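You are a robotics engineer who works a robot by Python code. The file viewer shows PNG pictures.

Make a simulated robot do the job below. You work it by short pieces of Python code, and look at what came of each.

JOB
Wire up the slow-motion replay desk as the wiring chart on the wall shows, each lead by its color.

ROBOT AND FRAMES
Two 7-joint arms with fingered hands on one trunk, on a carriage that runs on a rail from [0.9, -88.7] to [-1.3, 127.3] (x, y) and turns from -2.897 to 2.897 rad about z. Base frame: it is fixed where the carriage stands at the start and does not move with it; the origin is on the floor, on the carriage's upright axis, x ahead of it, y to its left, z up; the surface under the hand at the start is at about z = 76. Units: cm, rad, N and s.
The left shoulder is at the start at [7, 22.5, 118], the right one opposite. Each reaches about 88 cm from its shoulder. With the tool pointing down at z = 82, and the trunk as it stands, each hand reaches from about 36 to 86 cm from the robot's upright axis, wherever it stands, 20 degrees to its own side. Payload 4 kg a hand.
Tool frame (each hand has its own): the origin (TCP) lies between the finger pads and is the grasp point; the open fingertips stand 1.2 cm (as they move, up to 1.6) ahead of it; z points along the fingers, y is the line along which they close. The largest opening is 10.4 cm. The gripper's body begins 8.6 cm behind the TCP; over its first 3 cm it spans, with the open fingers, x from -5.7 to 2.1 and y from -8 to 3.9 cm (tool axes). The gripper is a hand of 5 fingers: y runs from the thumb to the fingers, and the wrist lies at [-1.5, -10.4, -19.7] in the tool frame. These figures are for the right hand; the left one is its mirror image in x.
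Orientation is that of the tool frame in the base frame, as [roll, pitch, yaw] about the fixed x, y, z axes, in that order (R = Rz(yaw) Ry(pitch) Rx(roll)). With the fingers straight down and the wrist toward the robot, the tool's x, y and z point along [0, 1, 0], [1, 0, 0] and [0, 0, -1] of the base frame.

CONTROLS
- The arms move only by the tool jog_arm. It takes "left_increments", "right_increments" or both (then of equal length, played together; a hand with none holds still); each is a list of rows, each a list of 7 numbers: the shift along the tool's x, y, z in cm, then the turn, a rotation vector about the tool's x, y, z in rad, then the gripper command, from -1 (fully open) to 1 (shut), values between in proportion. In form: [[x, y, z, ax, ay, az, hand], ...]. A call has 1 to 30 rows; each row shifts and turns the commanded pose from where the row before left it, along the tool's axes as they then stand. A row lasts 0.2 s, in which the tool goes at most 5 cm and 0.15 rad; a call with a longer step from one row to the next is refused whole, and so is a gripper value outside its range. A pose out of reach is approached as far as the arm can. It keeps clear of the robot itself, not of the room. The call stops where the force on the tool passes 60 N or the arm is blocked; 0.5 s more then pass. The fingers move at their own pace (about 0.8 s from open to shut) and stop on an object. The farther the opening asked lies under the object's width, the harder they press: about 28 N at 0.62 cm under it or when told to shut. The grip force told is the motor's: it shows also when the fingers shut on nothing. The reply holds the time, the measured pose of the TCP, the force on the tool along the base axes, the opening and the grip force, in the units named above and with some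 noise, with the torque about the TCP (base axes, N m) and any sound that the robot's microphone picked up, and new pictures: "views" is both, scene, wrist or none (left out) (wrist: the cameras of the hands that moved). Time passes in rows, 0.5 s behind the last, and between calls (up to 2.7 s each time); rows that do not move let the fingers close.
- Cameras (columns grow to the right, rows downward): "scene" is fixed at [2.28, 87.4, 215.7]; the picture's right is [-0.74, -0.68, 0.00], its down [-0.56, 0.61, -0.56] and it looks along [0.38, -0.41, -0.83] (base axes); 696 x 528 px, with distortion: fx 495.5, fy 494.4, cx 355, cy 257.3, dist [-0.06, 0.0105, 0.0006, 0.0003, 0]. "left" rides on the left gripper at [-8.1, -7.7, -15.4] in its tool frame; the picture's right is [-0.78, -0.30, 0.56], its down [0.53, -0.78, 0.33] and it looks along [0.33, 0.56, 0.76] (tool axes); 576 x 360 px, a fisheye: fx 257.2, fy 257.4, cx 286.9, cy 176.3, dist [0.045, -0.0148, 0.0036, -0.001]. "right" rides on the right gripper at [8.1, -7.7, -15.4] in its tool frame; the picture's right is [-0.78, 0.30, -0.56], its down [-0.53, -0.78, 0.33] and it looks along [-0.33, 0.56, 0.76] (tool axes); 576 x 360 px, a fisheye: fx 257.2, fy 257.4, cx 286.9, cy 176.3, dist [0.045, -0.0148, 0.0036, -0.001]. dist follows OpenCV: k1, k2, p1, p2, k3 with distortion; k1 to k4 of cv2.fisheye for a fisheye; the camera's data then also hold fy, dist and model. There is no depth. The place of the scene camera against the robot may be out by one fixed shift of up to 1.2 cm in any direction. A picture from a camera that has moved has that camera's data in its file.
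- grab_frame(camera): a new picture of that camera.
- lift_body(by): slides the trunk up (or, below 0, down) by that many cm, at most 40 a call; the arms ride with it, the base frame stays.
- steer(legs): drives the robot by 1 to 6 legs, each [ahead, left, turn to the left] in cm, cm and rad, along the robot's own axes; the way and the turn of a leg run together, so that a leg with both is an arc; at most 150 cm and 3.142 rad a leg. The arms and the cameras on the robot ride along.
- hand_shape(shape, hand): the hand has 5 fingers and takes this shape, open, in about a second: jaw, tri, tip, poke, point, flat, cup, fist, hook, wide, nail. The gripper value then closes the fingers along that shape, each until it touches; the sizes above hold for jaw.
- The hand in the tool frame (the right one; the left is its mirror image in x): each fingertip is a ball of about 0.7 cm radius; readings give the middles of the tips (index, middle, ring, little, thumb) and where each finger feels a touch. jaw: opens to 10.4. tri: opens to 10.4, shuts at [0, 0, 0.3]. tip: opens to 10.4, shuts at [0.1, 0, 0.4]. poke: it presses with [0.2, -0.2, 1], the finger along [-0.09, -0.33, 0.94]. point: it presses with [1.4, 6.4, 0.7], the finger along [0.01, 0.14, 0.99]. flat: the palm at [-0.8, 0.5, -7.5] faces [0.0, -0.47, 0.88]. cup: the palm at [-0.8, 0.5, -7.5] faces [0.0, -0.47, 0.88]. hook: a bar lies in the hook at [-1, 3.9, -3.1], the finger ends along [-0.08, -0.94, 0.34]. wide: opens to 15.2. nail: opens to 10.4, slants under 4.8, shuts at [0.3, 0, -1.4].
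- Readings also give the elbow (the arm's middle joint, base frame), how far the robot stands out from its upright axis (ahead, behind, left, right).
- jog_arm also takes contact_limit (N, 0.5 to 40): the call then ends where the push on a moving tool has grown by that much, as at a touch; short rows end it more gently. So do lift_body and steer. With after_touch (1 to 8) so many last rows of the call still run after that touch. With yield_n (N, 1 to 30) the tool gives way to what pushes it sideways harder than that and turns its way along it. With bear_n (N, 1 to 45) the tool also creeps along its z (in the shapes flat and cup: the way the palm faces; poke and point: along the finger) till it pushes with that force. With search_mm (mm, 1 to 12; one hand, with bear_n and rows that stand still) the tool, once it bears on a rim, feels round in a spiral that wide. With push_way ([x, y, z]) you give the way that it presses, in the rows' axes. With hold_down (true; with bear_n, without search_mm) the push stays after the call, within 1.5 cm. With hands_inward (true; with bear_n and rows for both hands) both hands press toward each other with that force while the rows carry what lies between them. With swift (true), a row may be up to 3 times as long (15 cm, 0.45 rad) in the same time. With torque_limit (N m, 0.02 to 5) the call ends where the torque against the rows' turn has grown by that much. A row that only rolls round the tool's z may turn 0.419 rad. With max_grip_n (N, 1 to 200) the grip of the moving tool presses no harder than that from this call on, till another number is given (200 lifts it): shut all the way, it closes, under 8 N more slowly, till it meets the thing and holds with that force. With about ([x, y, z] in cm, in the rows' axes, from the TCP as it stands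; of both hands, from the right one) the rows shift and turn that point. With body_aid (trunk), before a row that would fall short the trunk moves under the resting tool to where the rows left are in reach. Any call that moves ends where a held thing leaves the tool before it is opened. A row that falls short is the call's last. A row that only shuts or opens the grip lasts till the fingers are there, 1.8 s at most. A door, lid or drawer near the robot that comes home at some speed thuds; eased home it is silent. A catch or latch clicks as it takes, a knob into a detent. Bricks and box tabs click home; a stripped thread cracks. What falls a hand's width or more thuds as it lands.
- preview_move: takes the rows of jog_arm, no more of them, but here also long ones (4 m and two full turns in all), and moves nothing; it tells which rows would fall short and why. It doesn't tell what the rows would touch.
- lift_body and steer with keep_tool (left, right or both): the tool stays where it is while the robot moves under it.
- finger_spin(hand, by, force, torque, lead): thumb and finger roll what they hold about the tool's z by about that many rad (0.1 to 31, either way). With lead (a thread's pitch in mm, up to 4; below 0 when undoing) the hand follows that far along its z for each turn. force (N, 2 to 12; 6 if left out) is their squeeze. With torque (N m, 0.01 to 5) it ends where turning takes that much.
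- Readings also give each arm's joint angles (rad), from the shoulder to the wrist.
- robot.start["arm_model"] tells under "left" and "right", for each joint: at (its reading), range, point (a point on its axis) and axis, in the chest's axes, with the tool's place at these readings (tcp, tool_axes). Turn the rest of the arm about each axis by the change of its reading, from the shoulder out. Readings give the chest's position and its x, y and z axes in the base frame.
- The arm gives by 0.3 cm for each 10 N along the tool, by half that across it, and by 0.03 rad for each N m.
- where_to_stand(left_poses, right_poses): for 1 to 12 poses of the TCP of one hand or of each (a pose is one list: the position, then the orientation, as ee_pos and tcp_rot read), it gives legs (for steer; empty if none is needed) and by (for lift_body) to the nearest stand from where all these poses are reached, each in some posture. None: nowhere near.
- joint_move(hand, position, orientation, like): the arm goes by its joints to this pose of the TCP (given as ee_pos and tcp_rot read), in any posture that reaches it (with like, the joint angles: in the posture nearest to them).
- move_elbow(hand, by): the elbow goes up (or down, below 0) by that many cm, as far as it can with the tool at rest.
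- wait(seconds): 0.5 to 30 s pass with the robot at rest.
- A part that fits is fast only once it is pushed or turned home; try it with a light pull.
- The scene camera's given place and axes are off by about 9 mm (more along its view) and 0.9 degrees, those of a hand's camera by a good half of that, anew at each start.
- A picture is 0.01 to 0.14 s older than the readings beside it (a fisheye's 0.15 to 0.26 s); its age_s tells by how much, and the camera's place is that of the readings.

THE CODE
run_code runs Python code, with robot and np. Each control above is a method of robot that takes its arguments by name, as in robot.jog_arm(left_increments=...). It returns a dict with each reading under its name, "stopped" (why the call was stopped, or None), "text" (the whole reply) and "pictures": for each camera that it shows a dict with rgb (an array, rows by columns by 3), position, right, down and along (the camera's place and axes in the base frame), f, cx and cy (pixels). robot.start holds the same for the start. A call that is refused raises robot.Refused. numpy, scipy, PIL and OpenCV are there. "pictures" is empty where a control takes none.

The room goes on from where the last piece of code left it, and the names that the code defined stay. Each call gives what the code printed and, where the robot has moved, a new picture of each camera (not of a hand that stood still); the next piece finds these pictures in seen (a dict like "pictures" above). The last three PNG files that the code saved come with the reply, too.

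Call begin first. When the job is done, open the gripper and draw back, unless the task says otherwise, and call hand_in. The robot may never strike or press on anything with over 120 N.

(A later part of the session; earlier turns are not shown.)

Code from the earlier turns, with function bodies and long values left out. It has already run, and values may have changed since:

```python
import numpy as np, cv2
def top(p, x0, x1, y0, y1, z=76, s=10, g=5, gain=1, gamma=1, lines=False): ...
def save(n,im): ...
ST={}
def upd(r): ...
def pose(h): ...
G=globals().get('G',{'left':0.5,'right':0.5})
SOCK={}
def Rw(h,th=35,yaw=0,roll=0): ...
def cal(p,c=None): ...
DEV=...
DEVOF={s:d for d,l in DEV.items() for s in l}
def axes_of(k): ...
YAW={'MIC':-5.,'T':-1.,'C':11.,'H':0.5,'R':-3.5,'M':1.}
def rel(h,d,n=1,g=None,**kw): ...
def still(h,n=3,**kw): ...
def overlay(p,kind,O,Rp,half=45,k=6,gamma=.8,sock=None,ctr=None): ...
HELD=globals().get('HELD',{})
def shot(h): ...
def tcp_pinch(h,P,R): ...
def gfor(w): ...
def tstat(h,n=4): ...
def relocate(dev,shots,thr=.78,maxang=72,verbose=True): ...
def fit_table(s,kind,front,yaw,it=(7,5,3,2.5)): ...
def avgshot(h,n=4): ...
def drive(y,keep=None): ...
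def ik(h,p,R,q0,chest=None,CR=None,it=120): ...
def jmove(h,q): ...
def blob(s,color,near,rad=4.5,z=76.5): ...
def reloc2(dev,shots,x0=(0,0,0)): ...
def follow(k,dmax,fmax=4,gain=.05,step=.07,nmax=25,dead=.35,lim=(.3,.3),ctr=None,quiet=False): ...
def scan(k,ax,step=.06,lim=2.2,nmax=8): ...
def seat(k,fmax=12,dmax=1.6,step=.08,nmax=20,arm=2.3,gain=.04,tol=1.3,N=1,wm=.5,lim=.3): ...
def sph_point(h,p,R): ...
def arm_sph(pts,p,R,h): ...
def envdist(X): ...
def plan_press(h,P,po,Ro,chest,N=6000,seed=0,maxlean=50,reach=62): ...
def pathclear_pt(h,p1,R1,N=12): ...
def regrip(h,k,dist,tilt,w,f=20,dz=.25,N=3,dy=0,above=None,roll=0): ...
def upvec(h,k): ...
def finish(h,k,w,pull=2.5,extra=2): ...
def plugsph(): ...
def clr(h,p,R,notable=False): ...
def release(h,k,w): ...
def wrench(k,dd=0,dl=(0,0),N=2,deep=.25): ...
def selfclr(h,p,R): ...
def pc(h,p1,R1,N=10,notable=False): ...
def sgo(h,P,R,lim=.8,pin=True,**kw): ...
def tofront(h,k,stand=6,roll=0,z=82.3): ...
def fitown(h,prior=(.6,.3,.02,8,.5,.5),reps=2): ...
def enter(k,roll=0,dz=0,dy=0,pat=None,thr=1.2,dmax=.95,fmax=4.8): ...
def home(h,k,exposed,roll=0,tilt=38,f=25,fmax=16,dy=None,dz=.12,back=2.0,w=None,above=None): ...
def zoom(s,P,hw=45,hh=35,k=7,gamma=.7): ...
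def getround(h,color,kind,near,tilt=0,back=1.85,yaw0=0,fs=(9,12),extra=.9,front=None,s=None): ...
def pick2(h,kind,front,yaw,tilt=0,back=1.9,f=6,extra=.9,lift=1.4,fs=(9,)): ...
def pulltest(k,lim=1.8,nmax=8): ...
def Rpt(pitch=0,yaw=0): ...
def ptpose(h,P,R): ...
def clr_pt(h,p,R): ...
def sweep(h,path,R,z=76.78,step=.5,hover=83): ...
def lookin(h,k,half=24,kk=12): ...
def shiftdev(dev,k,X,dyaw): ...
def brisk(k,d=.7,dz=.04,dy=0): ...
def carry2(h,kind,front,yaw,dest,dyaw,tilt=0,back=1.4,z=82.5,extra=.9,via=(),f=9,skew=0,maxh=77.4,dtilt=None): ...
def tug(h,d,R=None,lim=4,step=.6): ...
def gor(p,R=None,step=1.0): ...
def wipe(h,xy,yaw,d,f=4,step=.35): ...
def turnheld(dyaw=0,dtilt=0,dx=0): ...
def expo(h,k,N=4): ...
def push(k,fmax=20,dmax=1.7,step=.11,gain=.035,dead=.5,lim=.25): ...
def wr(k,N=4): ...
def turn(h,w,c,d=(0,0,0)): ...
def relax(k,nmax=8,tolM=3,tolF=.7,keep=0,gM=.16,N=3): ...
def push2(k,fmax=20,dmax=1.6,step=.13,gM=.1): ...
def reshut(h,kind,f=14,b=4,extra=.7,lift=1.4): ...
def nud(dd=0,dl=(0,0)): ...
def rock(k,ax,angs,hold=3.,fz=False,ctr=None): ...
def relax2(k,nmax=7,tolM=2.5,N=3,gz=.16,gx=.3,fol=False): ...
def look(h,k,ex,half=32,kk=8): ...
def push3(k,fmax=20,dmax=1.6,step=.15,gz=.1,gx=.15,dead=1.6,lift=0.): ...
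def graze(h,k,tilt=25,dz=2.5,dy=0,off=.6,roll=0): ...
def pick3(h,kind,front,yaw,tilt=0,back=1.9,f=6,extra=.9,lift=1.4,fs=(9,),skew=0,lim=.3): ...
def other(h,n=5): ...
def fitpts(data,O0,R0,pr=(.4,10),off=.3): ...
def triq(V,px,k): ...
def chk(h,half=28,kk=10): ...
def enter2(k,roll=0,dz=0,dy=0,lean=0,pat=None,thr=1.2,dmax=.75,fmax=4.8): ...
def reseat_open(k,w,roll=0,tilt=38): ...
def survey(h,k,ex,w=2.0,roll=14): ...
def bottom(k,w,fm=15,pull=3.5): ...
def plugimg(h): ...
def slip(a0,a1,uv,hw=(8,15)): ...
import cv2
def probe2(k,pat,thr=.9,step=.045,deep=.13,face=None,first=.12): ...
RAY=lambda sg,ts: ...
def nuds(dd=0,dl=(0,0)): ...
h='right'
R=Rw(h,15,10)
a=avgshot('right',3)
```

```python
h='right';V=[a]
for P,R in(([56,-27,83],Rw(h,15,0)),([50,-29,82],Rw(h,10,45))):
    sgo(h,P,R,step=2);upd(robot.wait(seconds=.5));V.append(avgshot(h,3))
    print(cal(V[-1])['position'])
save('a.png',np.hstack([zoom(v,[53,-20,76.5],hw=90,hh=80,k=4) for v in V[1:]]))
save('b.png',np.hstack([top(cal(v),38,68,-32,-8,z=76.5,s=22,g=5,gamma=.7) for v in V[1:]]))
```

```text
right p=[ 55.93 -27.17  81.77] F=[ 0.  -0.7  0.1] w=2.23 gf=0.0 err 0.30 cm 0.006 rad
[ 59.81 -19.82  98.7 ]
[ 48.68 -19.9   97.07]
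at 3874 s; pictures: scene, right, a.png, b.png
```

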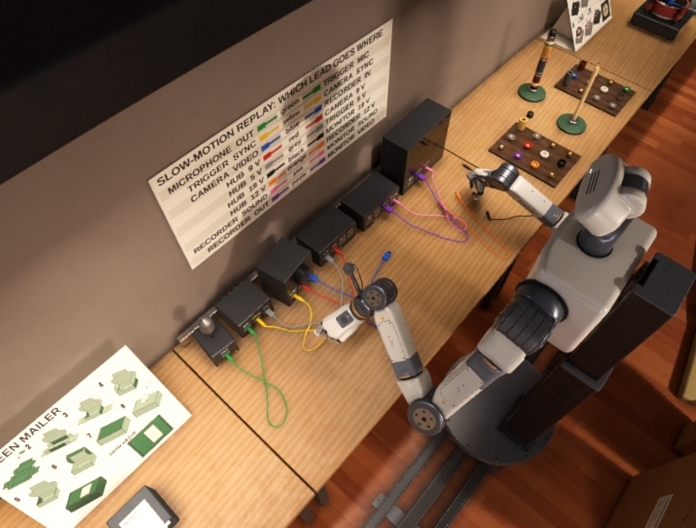

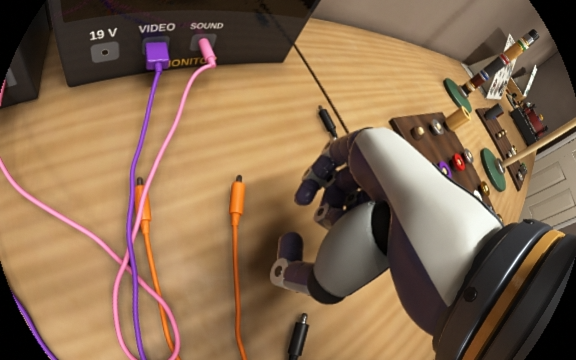

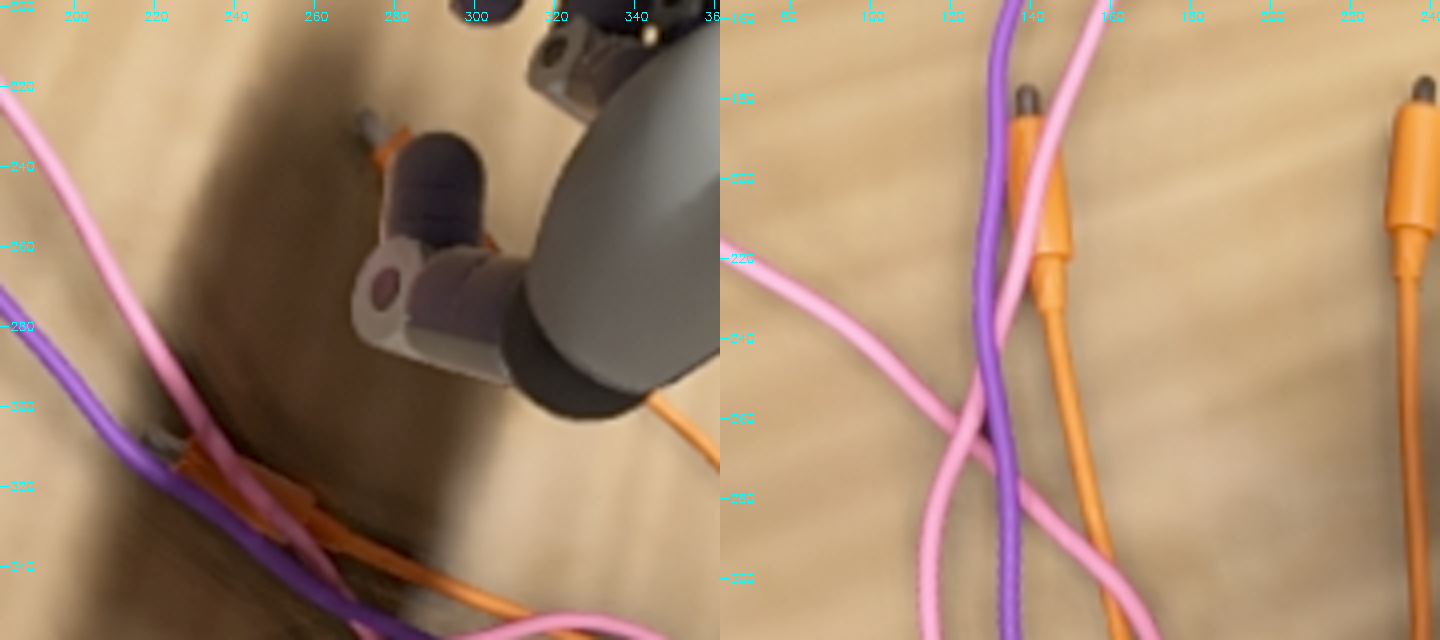

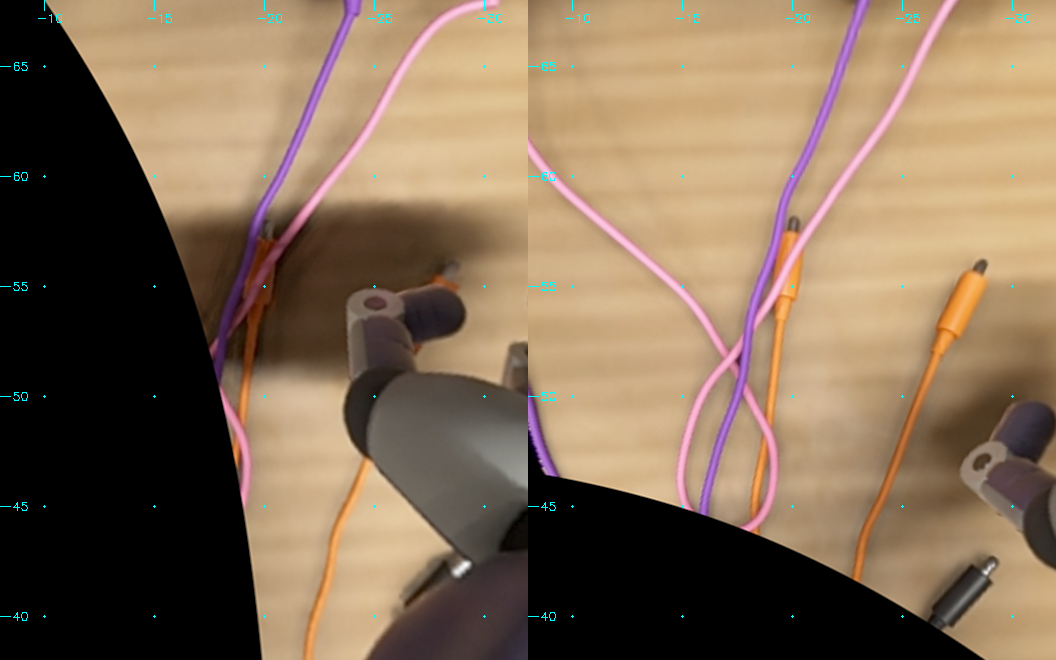

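```python
h='right'
rel(h,[0,0,5],n=3,quiet=True)
upd(robot.hand_shape(shape='point',hand=h));G[h]=-1.
sweep(h,[(51.3,-24.3),(51.3,-32.3)],Rpt(5,10))
sweep(h,[(51.4,-18.55),(52.0,-22),(52.5,-25.3)],Rpt(5,10))
rel(h,[-3,-3,5],n=4,quiet=True)
upd(robot.hand_shape(shape='nail',hand=h));G[h]=gfor(2.2)
sgo(h,[51,-35,85],Rw(h,10,45));upd(robot.wait(seconds=.5))
a=avgshot('right',3)
save('b.png',top(cal(a),35,72,-45,-8,z=76.5,s=22,g=5,gamma=.7))
```

```text
landed [ 51.22 -24.24  76.53] True
end [ 51.35 -32.24  76.51]
landed [ 51.55 -18.62  76.78] True
end [ 52.54 -25.35  76.9 ]
at 3909 s; pictures: scene, right, b.png
```

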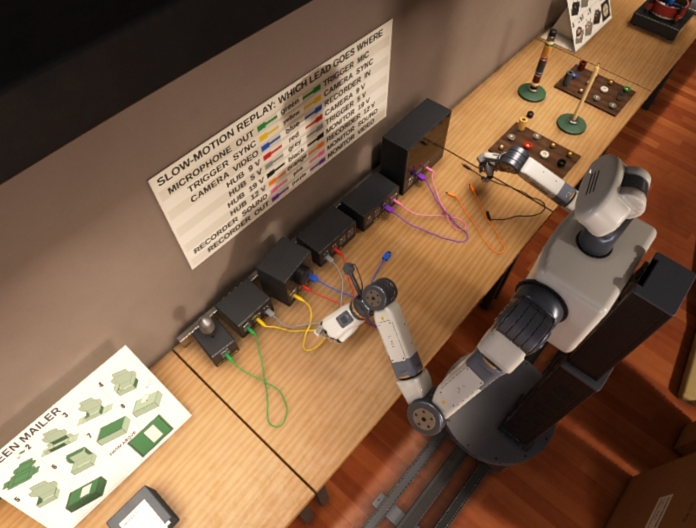

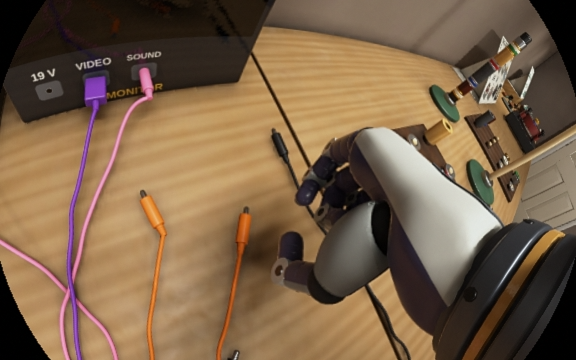

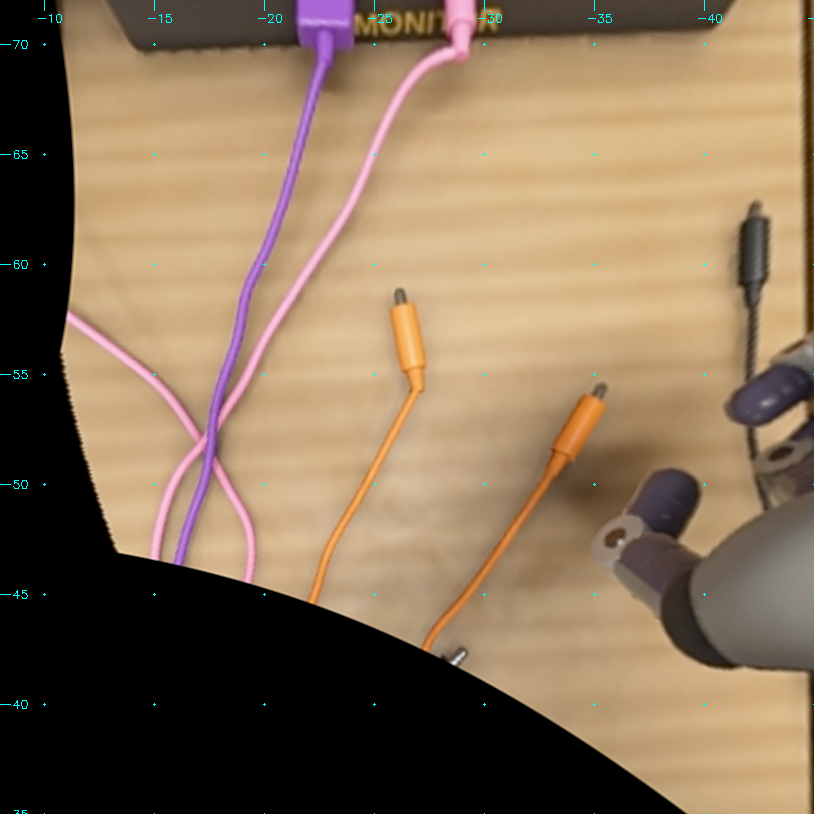

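```python
O,yw,E=fit_table(a,'barrel',(58.15,-26.25),11,it=(4,3,2.5))
h='left'
for yb in(-45,-38,-30,-22,-15,-8):
    ch=np.array([0,yb,119.9]);out=[]
    for P,R in(([56.3,-26.6,76.7],Rw(h,0,11)),([56.3,-26.6,84],Rw(h,0,11)),([60,-10,84],Rw(h,0,0)),([62,17.8,80],Rw(h,0,0,10)),([66,17.8,80],Rw(h,38,0,10))):
        q,e,ea,m,pts=ik(h,tcp_pinch(h,P,R),R,ST[h+'_joint angles'],chest=ch);out.append('%.1f/%.2f'%(e,m))
    print(yb,out)
s=shot('scene')
save('a.png',top(cal(s),10,90,-110,-30,z=76,s=9,g=10,gamma=.8))
print(pose('left'),ST['left_elbow'],ST['right_elbow'])
```

```text
on table: front [ 57.95 -26.27] yaw 11.0 n 66
-45 ['0.0/0.12', '0.0/0.02', '0.0/0.26', '0.0/0.54', '0.0/0.73']
-38 ['0.0/0.05', '2.9/0.02', '0.0/0.20', '0.0/0.64', '0.0/0.64']
-30 ['0.2/0.02', '5.7/0.02', '0.0/0.12', '0.0/0.48', '0.0/0.58']
-22 ['10.9/0.02', '0.5/0.02', '0.0/0.03', '0.0/0.36', '0.0/0.51']
-15 ['22.4/0.02', '21.5/0.02', '1.0/0.02', '0.0/0.29', '0.0/0.45']
-8 ['30.0/0.02', '29.2/0.02', '0.0/0.08', '0.0/0.22', '0.0/0.38']
(array([48.11, 47.18, 90.54]), array([[-0.93,  0.17,  0.33],
       [ 0.16,  0.99, -0.06],
       [-0.34,  0.  , -0.94]])) [12.78, 47.37, 91.8] [10.06, -36.6, 93.21]
at 3909 s; pictures: a.png
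```

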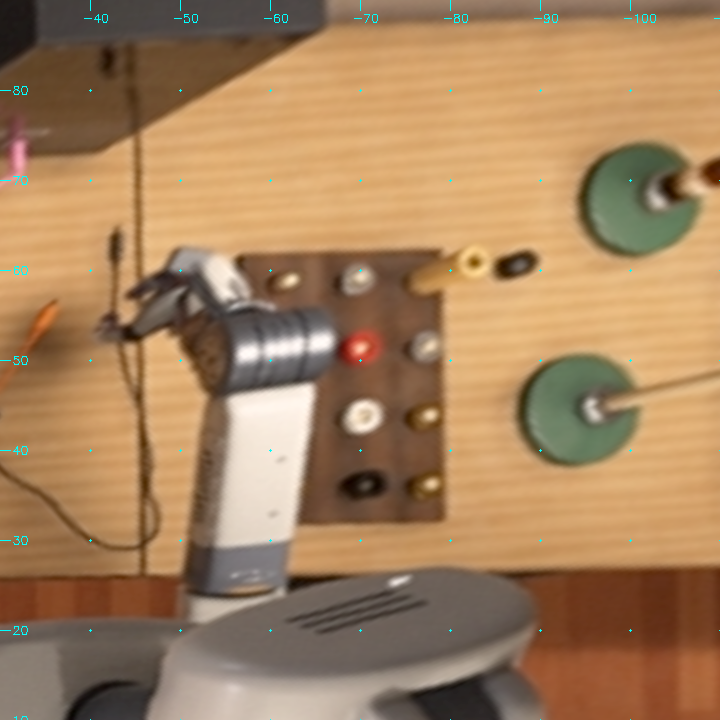

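```python
def ikt(h,poses,ybs,z=119.9):
    for yb in ybs:
        ch=np.array([0,yb,z]);out=[]
        for P,R in poses:
            q,e,ea,m,pts=ik(h,tcp_pinch(h,P,R),R,ST[h+'_joint angles'],chest=ch);out.append('%.1f/%.2f'%(e,m))
        print(h,yb,out)
h='right'
ikt(h,[([56.2,-26.6,76.7],Rw(h,0,11)),([56.2,-26.6,83],Rw(h,0,11)),([48,4,83],Rw(h,0,0)),([48,4,76.7],Rw(h,0,0)),([48,4,76.7],Rw(h,0,-10)),([52,-34,76.7],Rw(h,0,-32)),([52,-34,83],Rw(h,0,-32)),([62,1,80],Rw(h,0,0,-10)),([66,1,80],Rw(h,38,0,-10)),([57,10,76.7],Rw(h,0,-85))],(6,15,25,35,45))
h='left'
ikt(h,[([48,4,76.7],Rw(h,0,0)),([48,4,83],Rw(h,0,0)),([48,4,76.7],Rw(h,0,-10)),([57,10,76.7],Rw(h,0,-85)),([55,8,76.7],Rw(h,0,-10))],(-30,-20,-10,0,10))
```

```text
right 6 ['0.0/0.36', '0.0/0.28', '6.5/0.02', '1.7/0.02', '4.3/0.02', '0.0/0.18', '0.0/0.13', '0.0/0.08', '0.0/0.13', '4.2/0.16']
right 15 ['0.0/0.46', '0.0/0.37', '1.9/0.02', '0.0/0.06', '0.3/0.02', '0.0/0.28', '0.0/0.23', '0.0/0.13', '0.0/0.26', '1.5/0.18']
right 25 ['0.0/0.57', '0.0/0.50', '0.0/0.08', '0.0/0.16', '0.0/0.10', '0.0/0.50', '0.0/0.43', '0.0/0.21', '0.0/0.37', '0.0/0.14']
right 35 ['0.0/0.70', '0.0/0.54', '0.0/0.17', '0.0/0.25', '0.0/0.19', '0.0/0.23', '0.0/0.57', '0.0/0.30', '0.0/0.47', '0.0/0.16']
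right 45 ['0.0/0.47', '0.0/0.73', '0.0/0.26', '0.0/0.34', '0.0/0.28', '5.3/0.06', '3.5/0.32', '0.0/0.41', '0.0/0.55', '0.0/0.20']
left -30 ['0.0/0.28', '0.0/0.20', '0.0/0.34', '0.0/0.99', '0.0/0.41']
left -20 ['0.0/0.18', '0.0/0.10', '0.0/0.24', '0.0/0.86', '0.0/0.31']
left -10 ['0.0/0.09', '0.5/0.02', '0.0/0.14', '0.0/0.83', '0.0/0.21']
left 0 ['1.0/0.02', '5.6/0.02', '0.0/0.05', '0.0/0.72', '0.0/0.11']
left 10 ['2.6/0.02', '10.4/0.02', '1.6/0.02', '0.0/0.61', '0.0/0.07']
at 3909 s; pictures: none, as the robot has not moved
```

```python
h='right'
rel(h,[0,0,4],n=2,quiet=True)
drive(30)
sgo(h,[48,-6,90],Rw(h,12,30));upd(robot.wait(seconds=.5));b=avgshot(h,3)
sgo(h,[54,-32,83],Rw(h,5,20));upd(robot.wait(seconds=.5));a=avgshot(h,3)
O,yw,E=fit_table(a,'barrel',(58.0,-26.27),11,it=(4,3,2.5))
save('a.png',top(cal(b),30,72,-20,25,z=76.5,s=18,g=5,gamma=.7))
save('b.png',top(cal(a),45,65,-40,-15,z=76.55,s=30,g=2,gamma=.7))
```

```text
chest [-0.33, 29.77, 119.87] None
right p=[ 53.94 -32.47  81.06] F=[0.  0.6 1.1] w=2.20 gf=0.0 err 0.56 cm 0.006 rad
on table: front [ 58.02 -26.32] yaw 5.4 n 67
at 3916 s; pictures: scene, right, left, a.png, b.png
```

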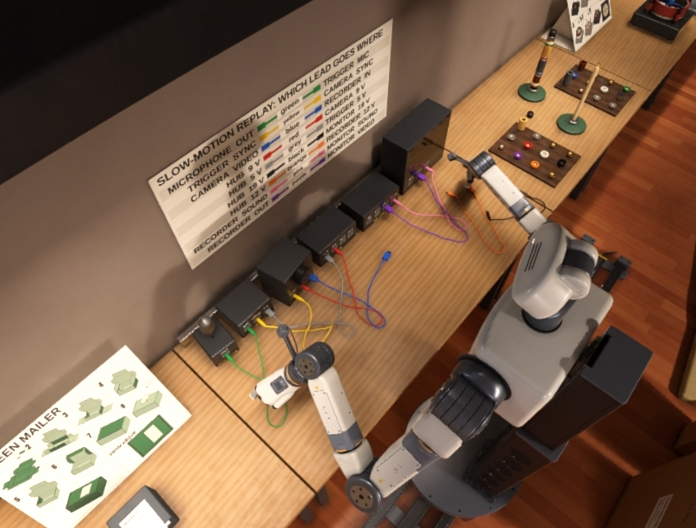

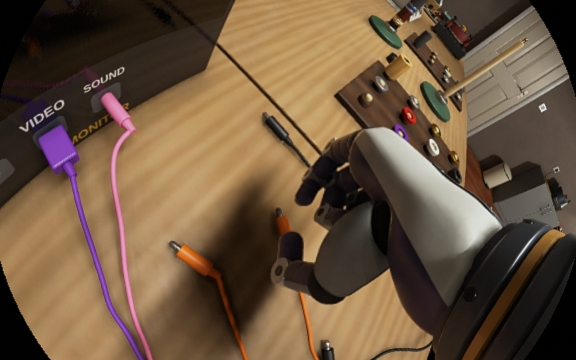

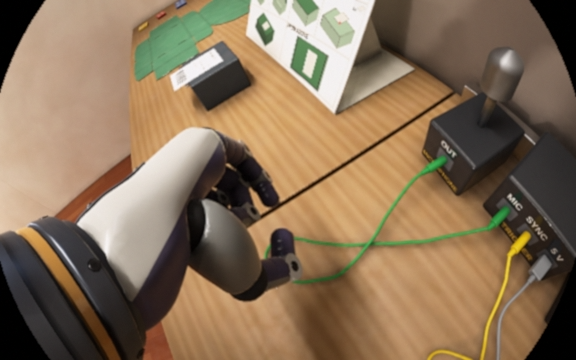

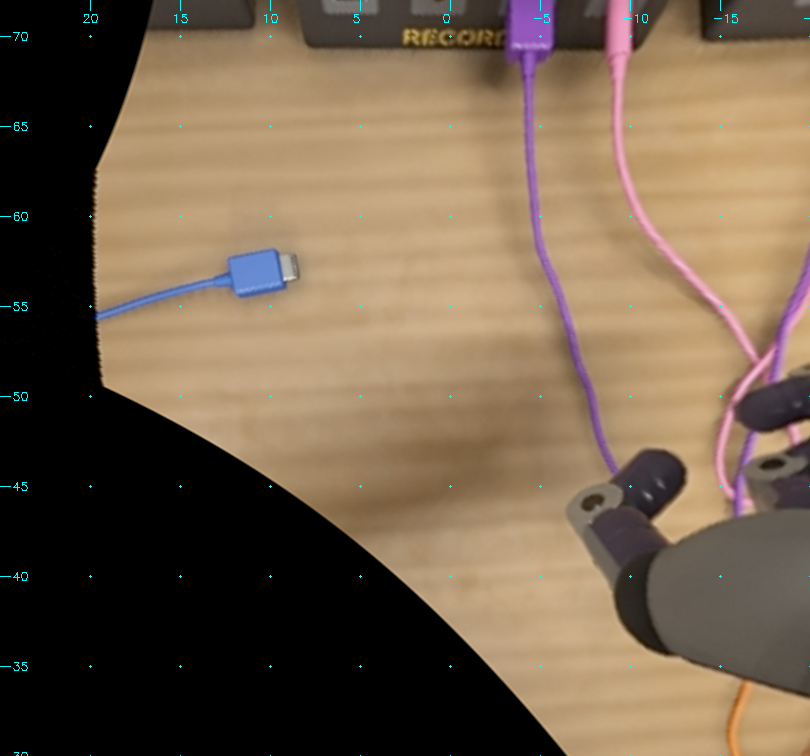

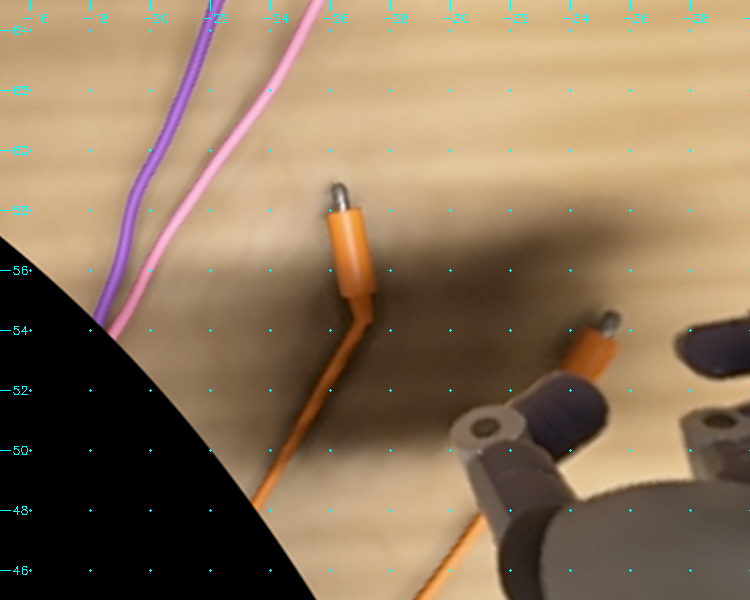

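```python
h='right'
carry2(h,'barrel',(58.05,-26.42),9.7,(46,4),0,tilt=0,back=1.6,z=85,via=[(53,-18),(49,-7)],f=9)
sgo(h,[44,-3,88],Rw(h,10,30));upd(robot.wait(seconds=.5));b=avgshot(h,3)
sgo(h,[44,-32,88],Rw(h,10,30));upd(robot.wait(seconds=.5));a=avgshot(h,3)
save('a.png',top(cal(b),25,65,-20,20,z=76.5,s=18,g=5,gamma=.7))
save('b.png',top(cal(a),25,65,-45,-10,z=76.55,s=20,g=5,gamma=.7))
```

```text
right p=[ 56.13 -26.9   75.38] F=[0.15 0.   2.32] w=2.03 gf=0.1 | right_touch: [[0.59, 1.34, -0.76], -, -, -, [0.2, -1.81, -0.71]]
tips [ 56.75 -28.59  76.83  56.01 -25.06  76.9 ]
right p=[ 56.14 -26.93  75.28] F=[-0.07 -0.78  2.25] w=0.80 gf=8.8 | right_touch: [[0.4, 0.54, -1.27], -, -, -, [0.32, -0.72, -1.48]]
tips [ 56.7  -27.71  76.77  56.09 -25.69  76.86]
right p=[ 53.06 -17.97  83.54] F=[ 0.2 -0.7 -0.5] w=0.70 gf=9.1 | right_touch: [[0.33, 0.49, -1.2], -, -, -, [0.21, -0.61, -1.45]] err 0.37 cm 0.003 rad
right p=[48.61 -7.19 83.25] F=[ 0.2 -0.4 -0.6] w=0.69 gf=9.0 | right_touch: [[0.18, 0.4, -1.0], -, -, -, [0.3, -0.7, -1.37]] err 0.33 cm 0.003 rad
right p=[46.13  2.57 83.74] F=[ 0.   0.7 -0.4] w=0.70 gf=8.8 | right_touch: [[0.1, 0.37, -1.07], -, -, -, [0.18, -0.7, -1.45]] | right hand out of reach, approached as far as the arm can: row 9 (row 9: the arm would meet the robot's body; short by 1.2 cm and 0.0 rad) err 1.39 cm 0.003 rad
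right p=[ 44.04 -32.43  86.97] F=[-0.5 -0.4  0.2] w=2.18 gf=0.0 err 0.55 cm 0.006 rad
at 3947 s; pictures: scene, right, a.png, b.png
```

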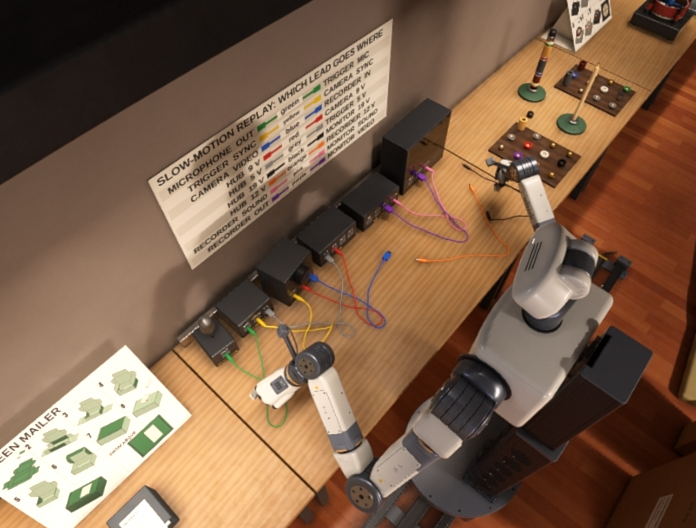

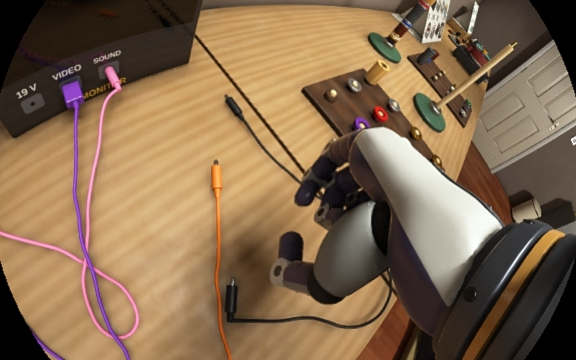

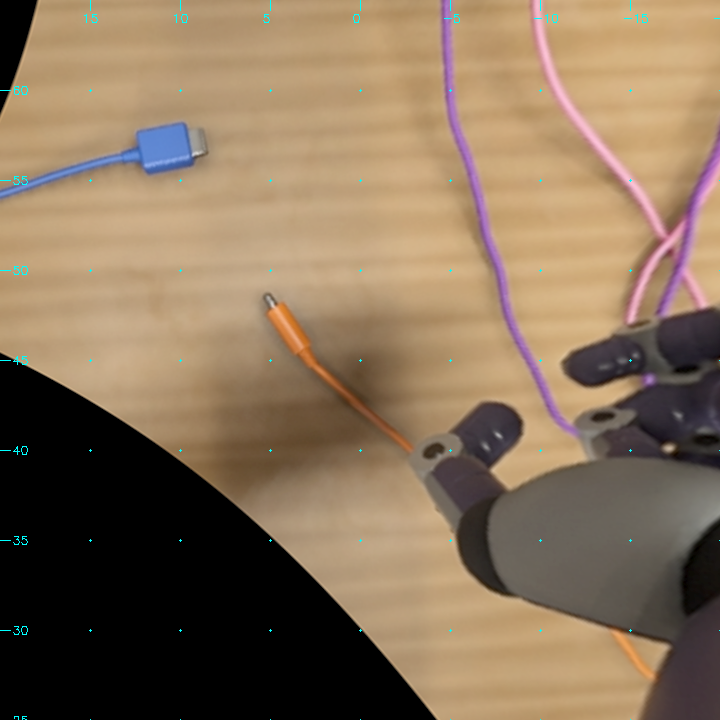

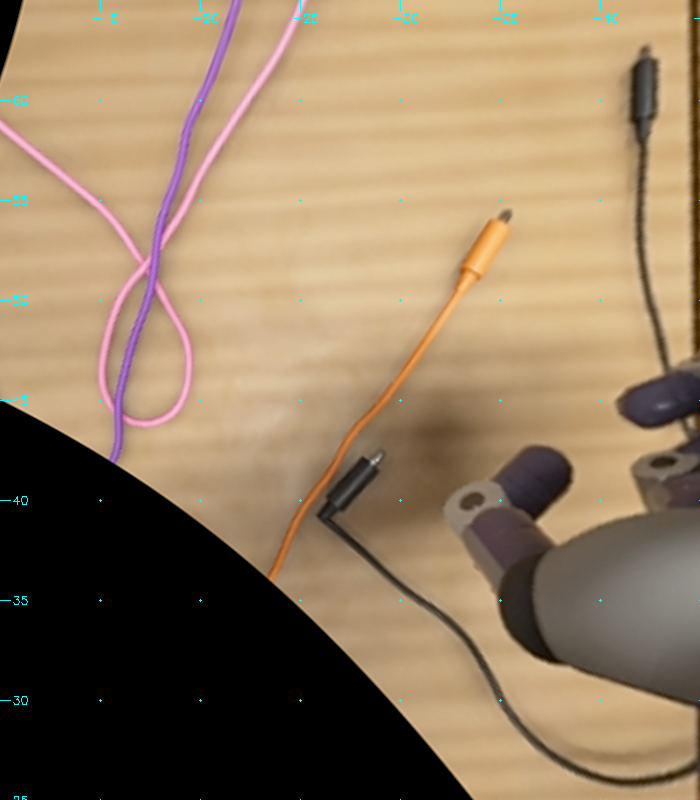

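```python
h='right';k='R12';print(DEVOF[k],DEV[DEVOF[k]])
V=[]
for P,R in(([58,-4,84],Rw(h,25,35,-15)),([62,-1,83.5],Rw(h,38,15,-15)),([64.5,1,82.5],Rw(h,38,0,-10))):
    sgo(h,P,R,step=3);upd(robot.wait(seconds=.5));V.append(avgshot(h,4))
relocate('R',V)
save('a.png',np.vstack([np.hstack([overlay(cal(v),None,SOCK[q],None,sock=q,half=26,k=8,gamma=.6,ctr=SOCK[q]) for v in V]) for q in('RIN','R12')]))
```

```text
R ['RIN', 'R12', 'ROUT', 'RSND']
right p=[58.67 -4.02 82.28] F=[0.8 0.  0. ] w=2.18 gf=0.1 err 0.42 cm 0.009 rad
right p=[64.94  0.4  81.  ] F=[ 0.4 -0.4  0.2] w=2.18 gf=0.1 err 0.41 cm 0.008 rad
R 6 obs, moved [-0.16 -0.03  0.09] rms 0.27
{'RIN': array([69.25,  5.41, 79.93]), 'R12': array([69.22,  1.01, 79.94]), 'ROUT': array([69.18, -3.41, 79.98]), 'RSND': array([69.17, -7.83, 79.98])} yaw -0.4
at 3953 s; pictures: scene, right, a.png
```

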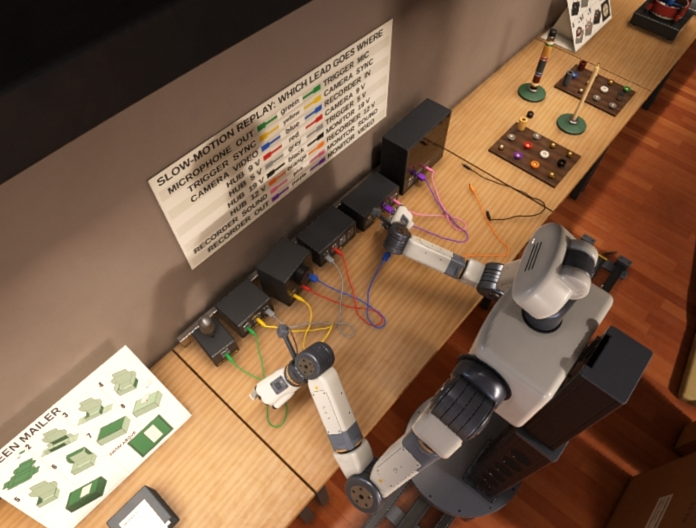

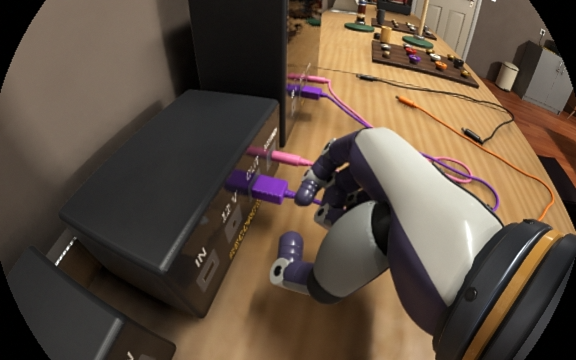

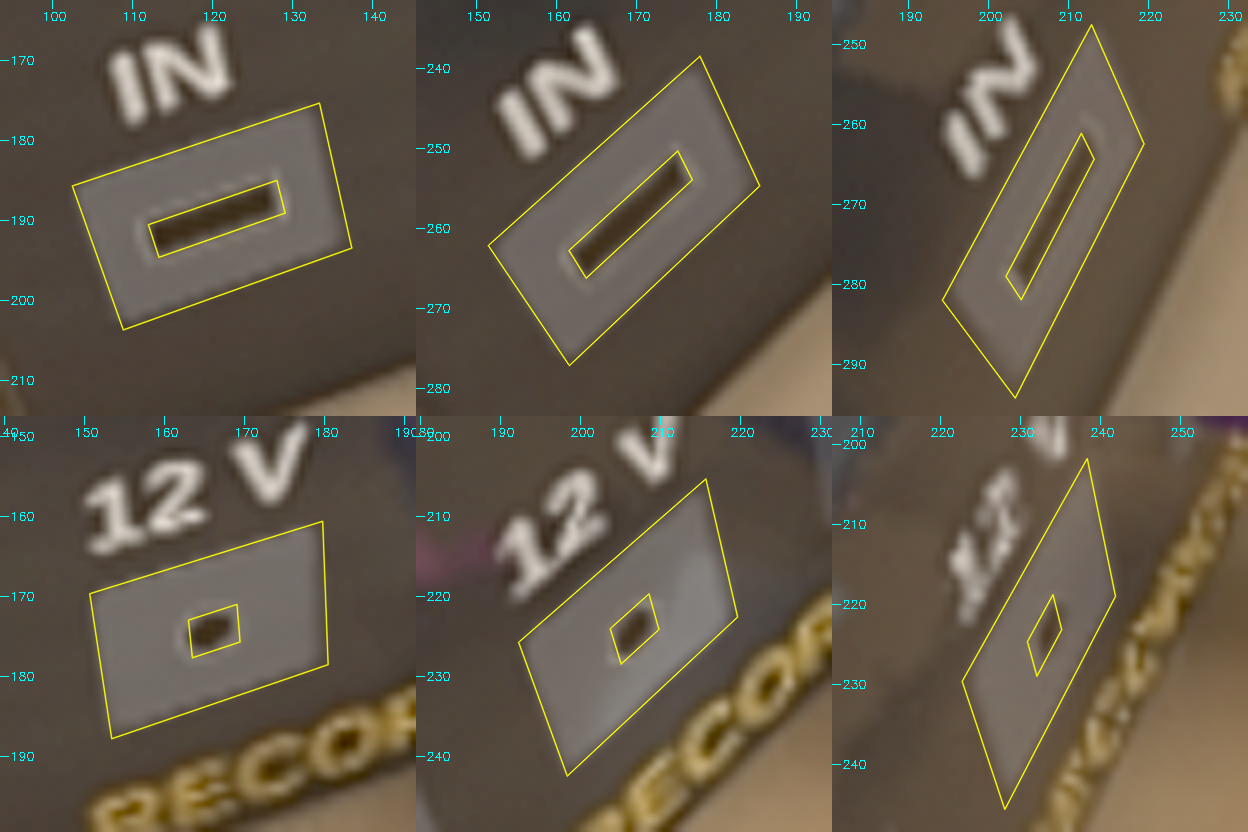

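```python
h='right';k='R12';n,l=axes_of(k)
sgo(h,[58,-6,86],Rw(h,20,10),step=3)
G[h]=gfor(.9);still(h,n=3,quiet=True)
for tilt in(0,15,38):
    for roll in(0,-8,-14,-20):
        R=Rw(h,tilt,YAW['R'],roll);print(tilt,roll,[clr(h,tcp_pinch(h,SOCK[k]-n*d,R),R)[0] for d in(3.0,2.3)])
G[h]=gfor(2.0)
sgo(h,[53,-38,82],Rw(h,5,-10));upd(robot.wait(seconds=.5));a=avgshot(h,3)
O,yw,E=fit_table(a,'barrel',(53.8,-34.95),-33,it=(4,3,2.5))
save('b.png',top(cal(a),45,60,-42,-26,z=76.55,s=45,g=1,gamma=.7))
```

```text
right p=[58.4  -5.98 84.84] F=[-0.7  0.3  0.4] w=2.18 gf=0.1 err 0.35 cm 0.004 rad
0 0 [(0.03, 'plug', 6), (-0.02, 'plug', 6)]
0 -8 [(0.48, 'plug', 6), (-0.02, 'R', 4)]
0 -14 [(0.68, 'R', 4), (-0.02, 'R', 4)]
0 -20 [(0.68, 'R', 4), (-0.02, 'R', 4)]
15 0 [(0.17, 'plug', 6), (-0.03, 'plug', 6)]
15 -8 [(0.6, 'plug', 6), (0.44, 'plug', 6)]
15 -14 [(0.92, 'plug', 6), (0.79, 'plug', 6)]
15 -20 [(1.26, 'plug', 6), (1.14, 'plug', 6)]
38 0 [(0.36, 'plug', 6), (-0.03, 'plug', 6)]
38 -8 [(0.72, 'plug', 6), (0.4, 'plug', 6)]
38 -14 [(1.01, 'plug', 6), (0.73, 'plug', 6)]
38 -20 [(1.31, 'plug', 6), (1.07, 'plug', 6)]
on table: front [ 53.79 -35.08] yaw -34.0 n 62
at 3959 s; pictures: scene, right, b.png
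```

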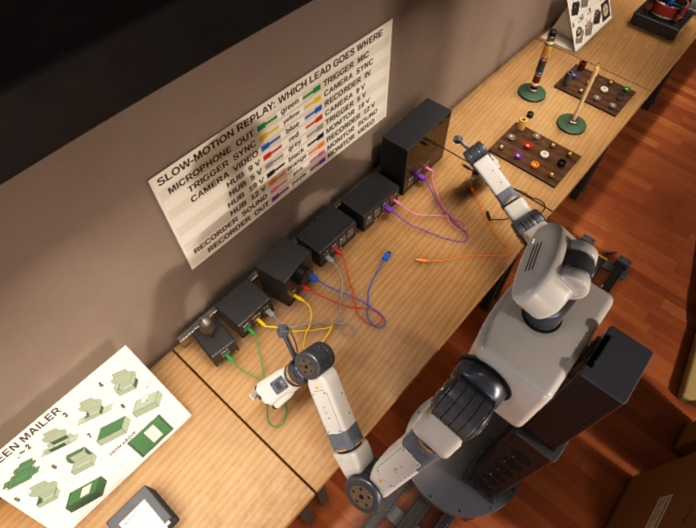

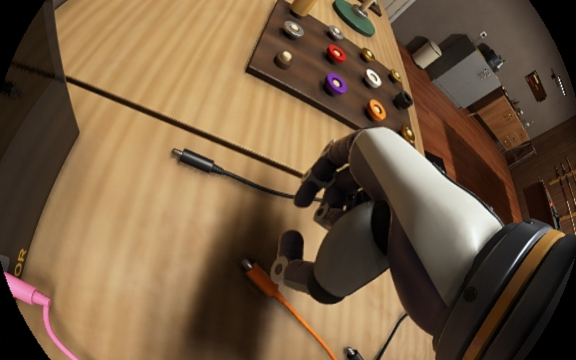

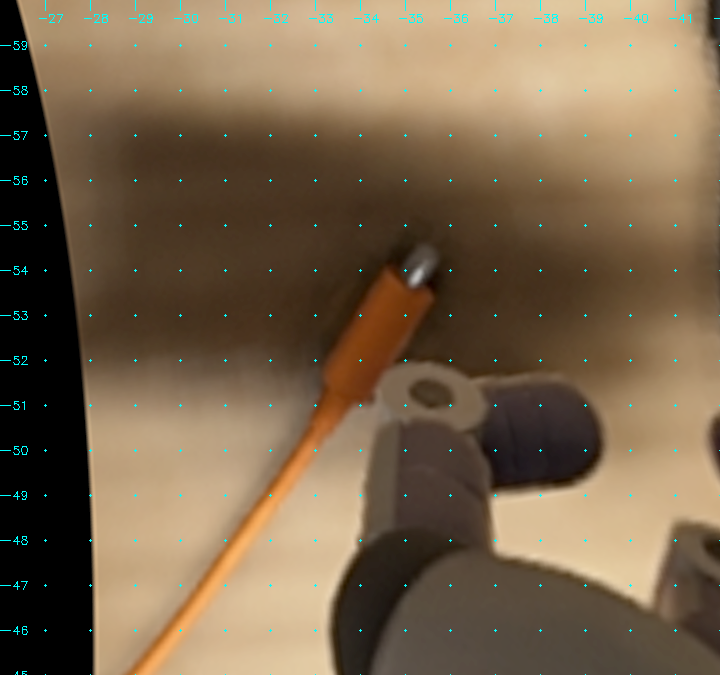

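```python
h='right'
pick3(h,'barrel',(53.8,-35.08),-33.5,tilt=0,back=2.05,f=6,fs=(9,12))
save('b.png',chk(h))
```

```text
[(4.91, 'M', 18), (9.74, 'plug', 4)]
right p=[ 51.88 -33.7   75.26] F=[-0.56  0.14  2.03] w=2.02 gf=0.0 | right_touch: [[0.65, 1.39, -0.65], -, -, -, [0.16, -1.84, -0.71]]
tips [ 51.14 -35.23  76.73  52.94 -32.28  76.75]
right p=[ 51.91 -33.84  75.26] F=[-0.67 -0.73  3.18] w=0.84 gf=6.1 | right_touch: [[0.43, 0.88, -1.13], -, -, -, [0.28, -0.61, -1.42]]
tips [ 51.67 -34.88  76.65  52.78 -32.97  76.8 ]
on table: front [ 53.79 -35.04] yaw -31.8 n 55
grip 8.9 0.69
grip 11.6 0.65
touch [ 0.31  0.49 -1.3   0.3  -0.68 -1.4 ] w,gf [ 0.65 11.87] tips [ 0.39  0.9  -1.36  0.27 -1.13 -1.48] others []
O [ 2.18 -0.16 -1.44] axis [ 1.   -0.03  0.  ]
at 3971 s; pictures: scene, right, a.png, b.png
```

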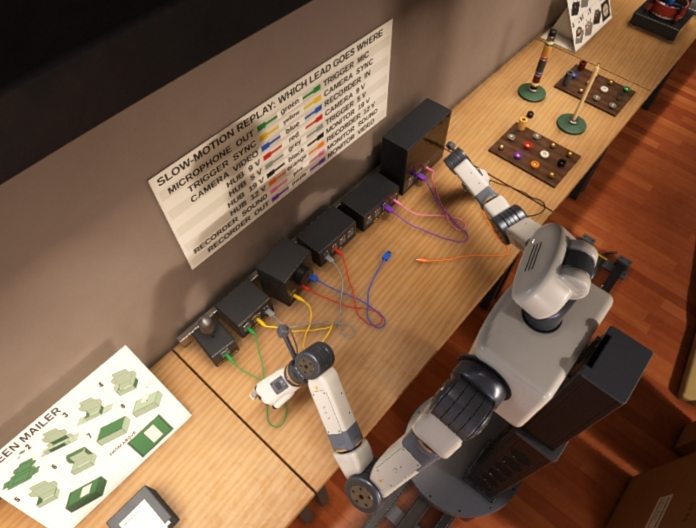

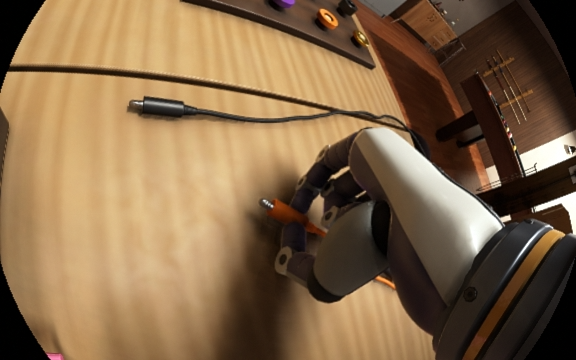

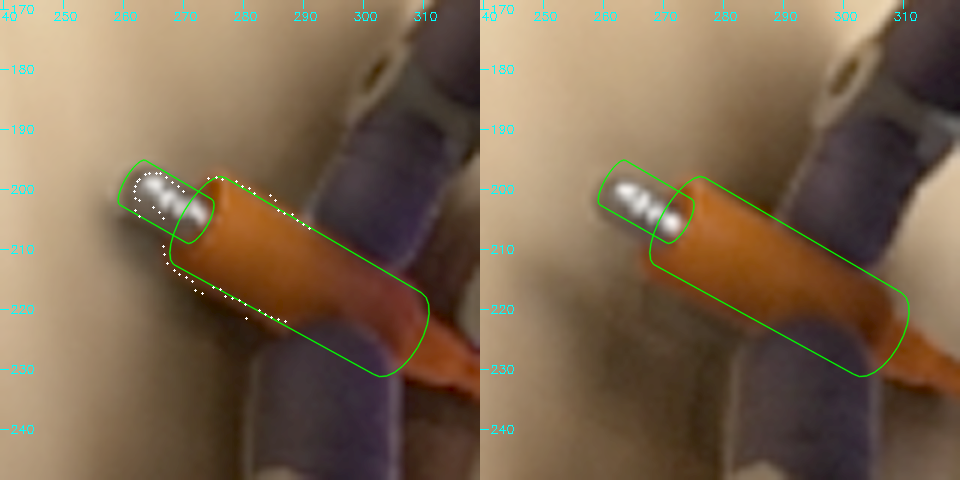

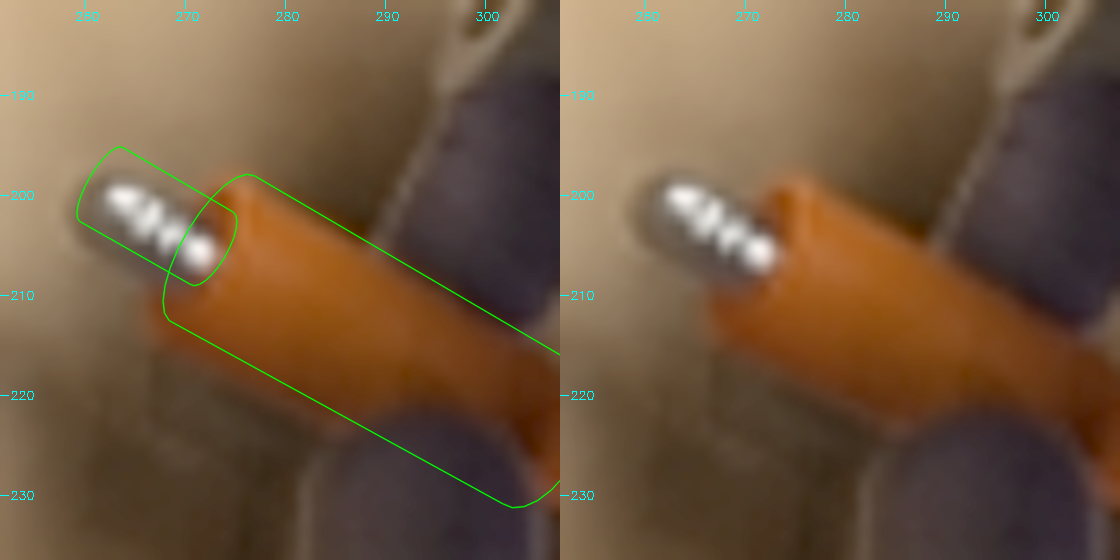

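```python
h='right';k='R12'
rel(h,[0,0,4],n=4,quiet=True)
sgo(h,[53,-22,85],Rw(h,0,-10),step=1.5,astep=.06)
tofront(h,k,stand=6,roll=-10,z=85)
tstat(h,3);save('b.png',chk(h));print(ST['right_joint angles'])
```

```text
right p=[ 52.48 -22.18  83.35] F=[ 0.6 -0.1  0.3] w=0.64 gf=12.2 | right_touch: [[0.45, 0.53, -1.39], -, -, -, [0.29, -0.75, -1.43]] err 0.32 cm 0.004 rad
right p=[60.29  1.   83.53] F=[ 1.  -0.3 -0.9] w=0.64 gf=12.2 | right_touch: [[0.39, 0.53, -1.43], -, -, -, [0.23, -0.67, -1.42]] err 0.31 cm 0.001 rad
touch [ 0.39  0.48 -1.32  0.3  -0.68 -1.42] w,gf [ 0.64 11.8 ] tips [ 0.39  0.9  -1.36  0.27 -1.13 -1.48] others []
[0.613, 0.073, -0.335, 1.155, -0.578, -1.904, 1.688]
at 3983 s; pictures: scene, right, b.png
```

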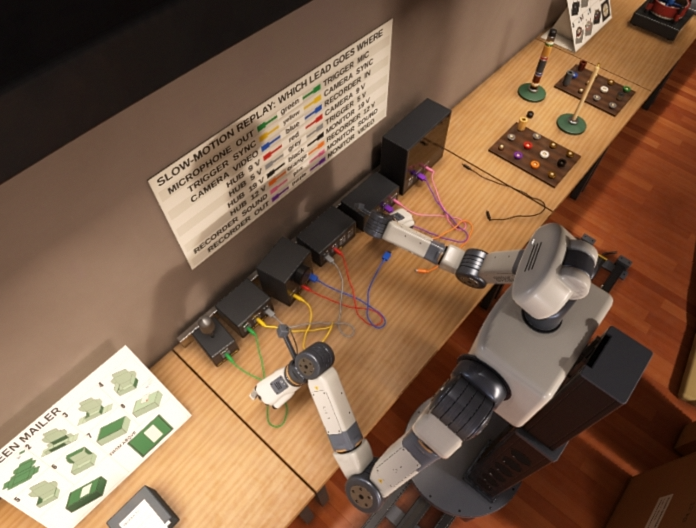

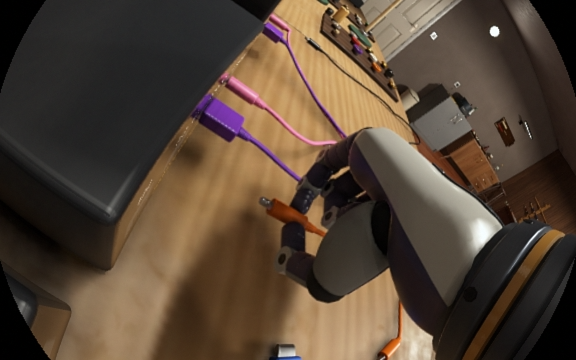

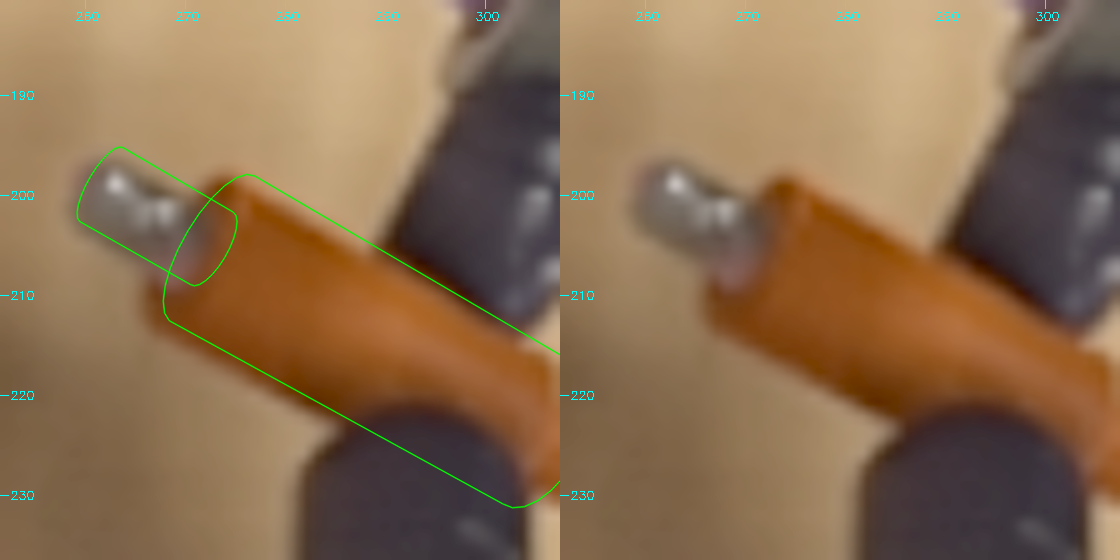

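```python
h='right';k='R12'
HELD['O']=HELD['O']+[.07,-.08,0]
ok=enter2(k,roll=-10,lean=3,dmax=.7)
```

```text
(0.65, 'plug', 6) 42.2
align err [-0.1  -0.1  -0.12] sd [0.07 0.07 0.07]
[0. 0.] touch at 0.15 [-1.61  0.21  0.27] 0.67
[0.   0.16] touch at -0.01 [-1.46  0.48  0.22] 0.67
an earlier spot was deeper
[0. 0.] touch at 0.01 [-1.36  0.67  0.48] 0.63
True 0.08950649800451824 [0. 0.] -0.010493501995481741
d 0.15 dc 0.10 [0.04 0.  ] F [-0.8  0.9 -0.2] M [-0.04, -0.08, 0.03] w 0.63
d 0.21 dc 0.09 [0.08 0.  ] F [-2.1 -0.1  0.1] M [0.0, -0.03, 0.0] w 0.63
d 0.27 dc 0.10 [0.08 0.  ] F [-3.1  0.2 -0.1] M [0.01, -0.05, 0.01] w 0.63
d 0.33 dc 0.17 [0.08 0.  ] F [-2.9  0.2 -0.3] M [0.02, -0.03, 0.0] w 0.63
d 0.39 dc 0.22 [0.08 0.  ] F [-3.  -0.  -0.2] M [0.02, -0.04, 0.03] w 0.61
d 0.45 dc 0.25 [0.08 0.  ] F [-3.6 -0.4 -0.1] M [0.02, -0.06, 0.04] w 0.61
d 0.51 dc 0.21 [0.08 0.  ] F [-5.3 -0.2 -0.2] M [-0.02, -0.09, -0.02] w 0.6
touch [ 0.4   0.53 -1.3   0.3  -0.72 -1.39] w,gf [ 0.6  12.25] tips [ 0.46  0.92 -1.39  0.33 -1.22 -1.47] others []
[(0.37, 'R', 4), (0.68, 'plug', 6)]
at 4014 s; pictures: scene, right, a.png
```

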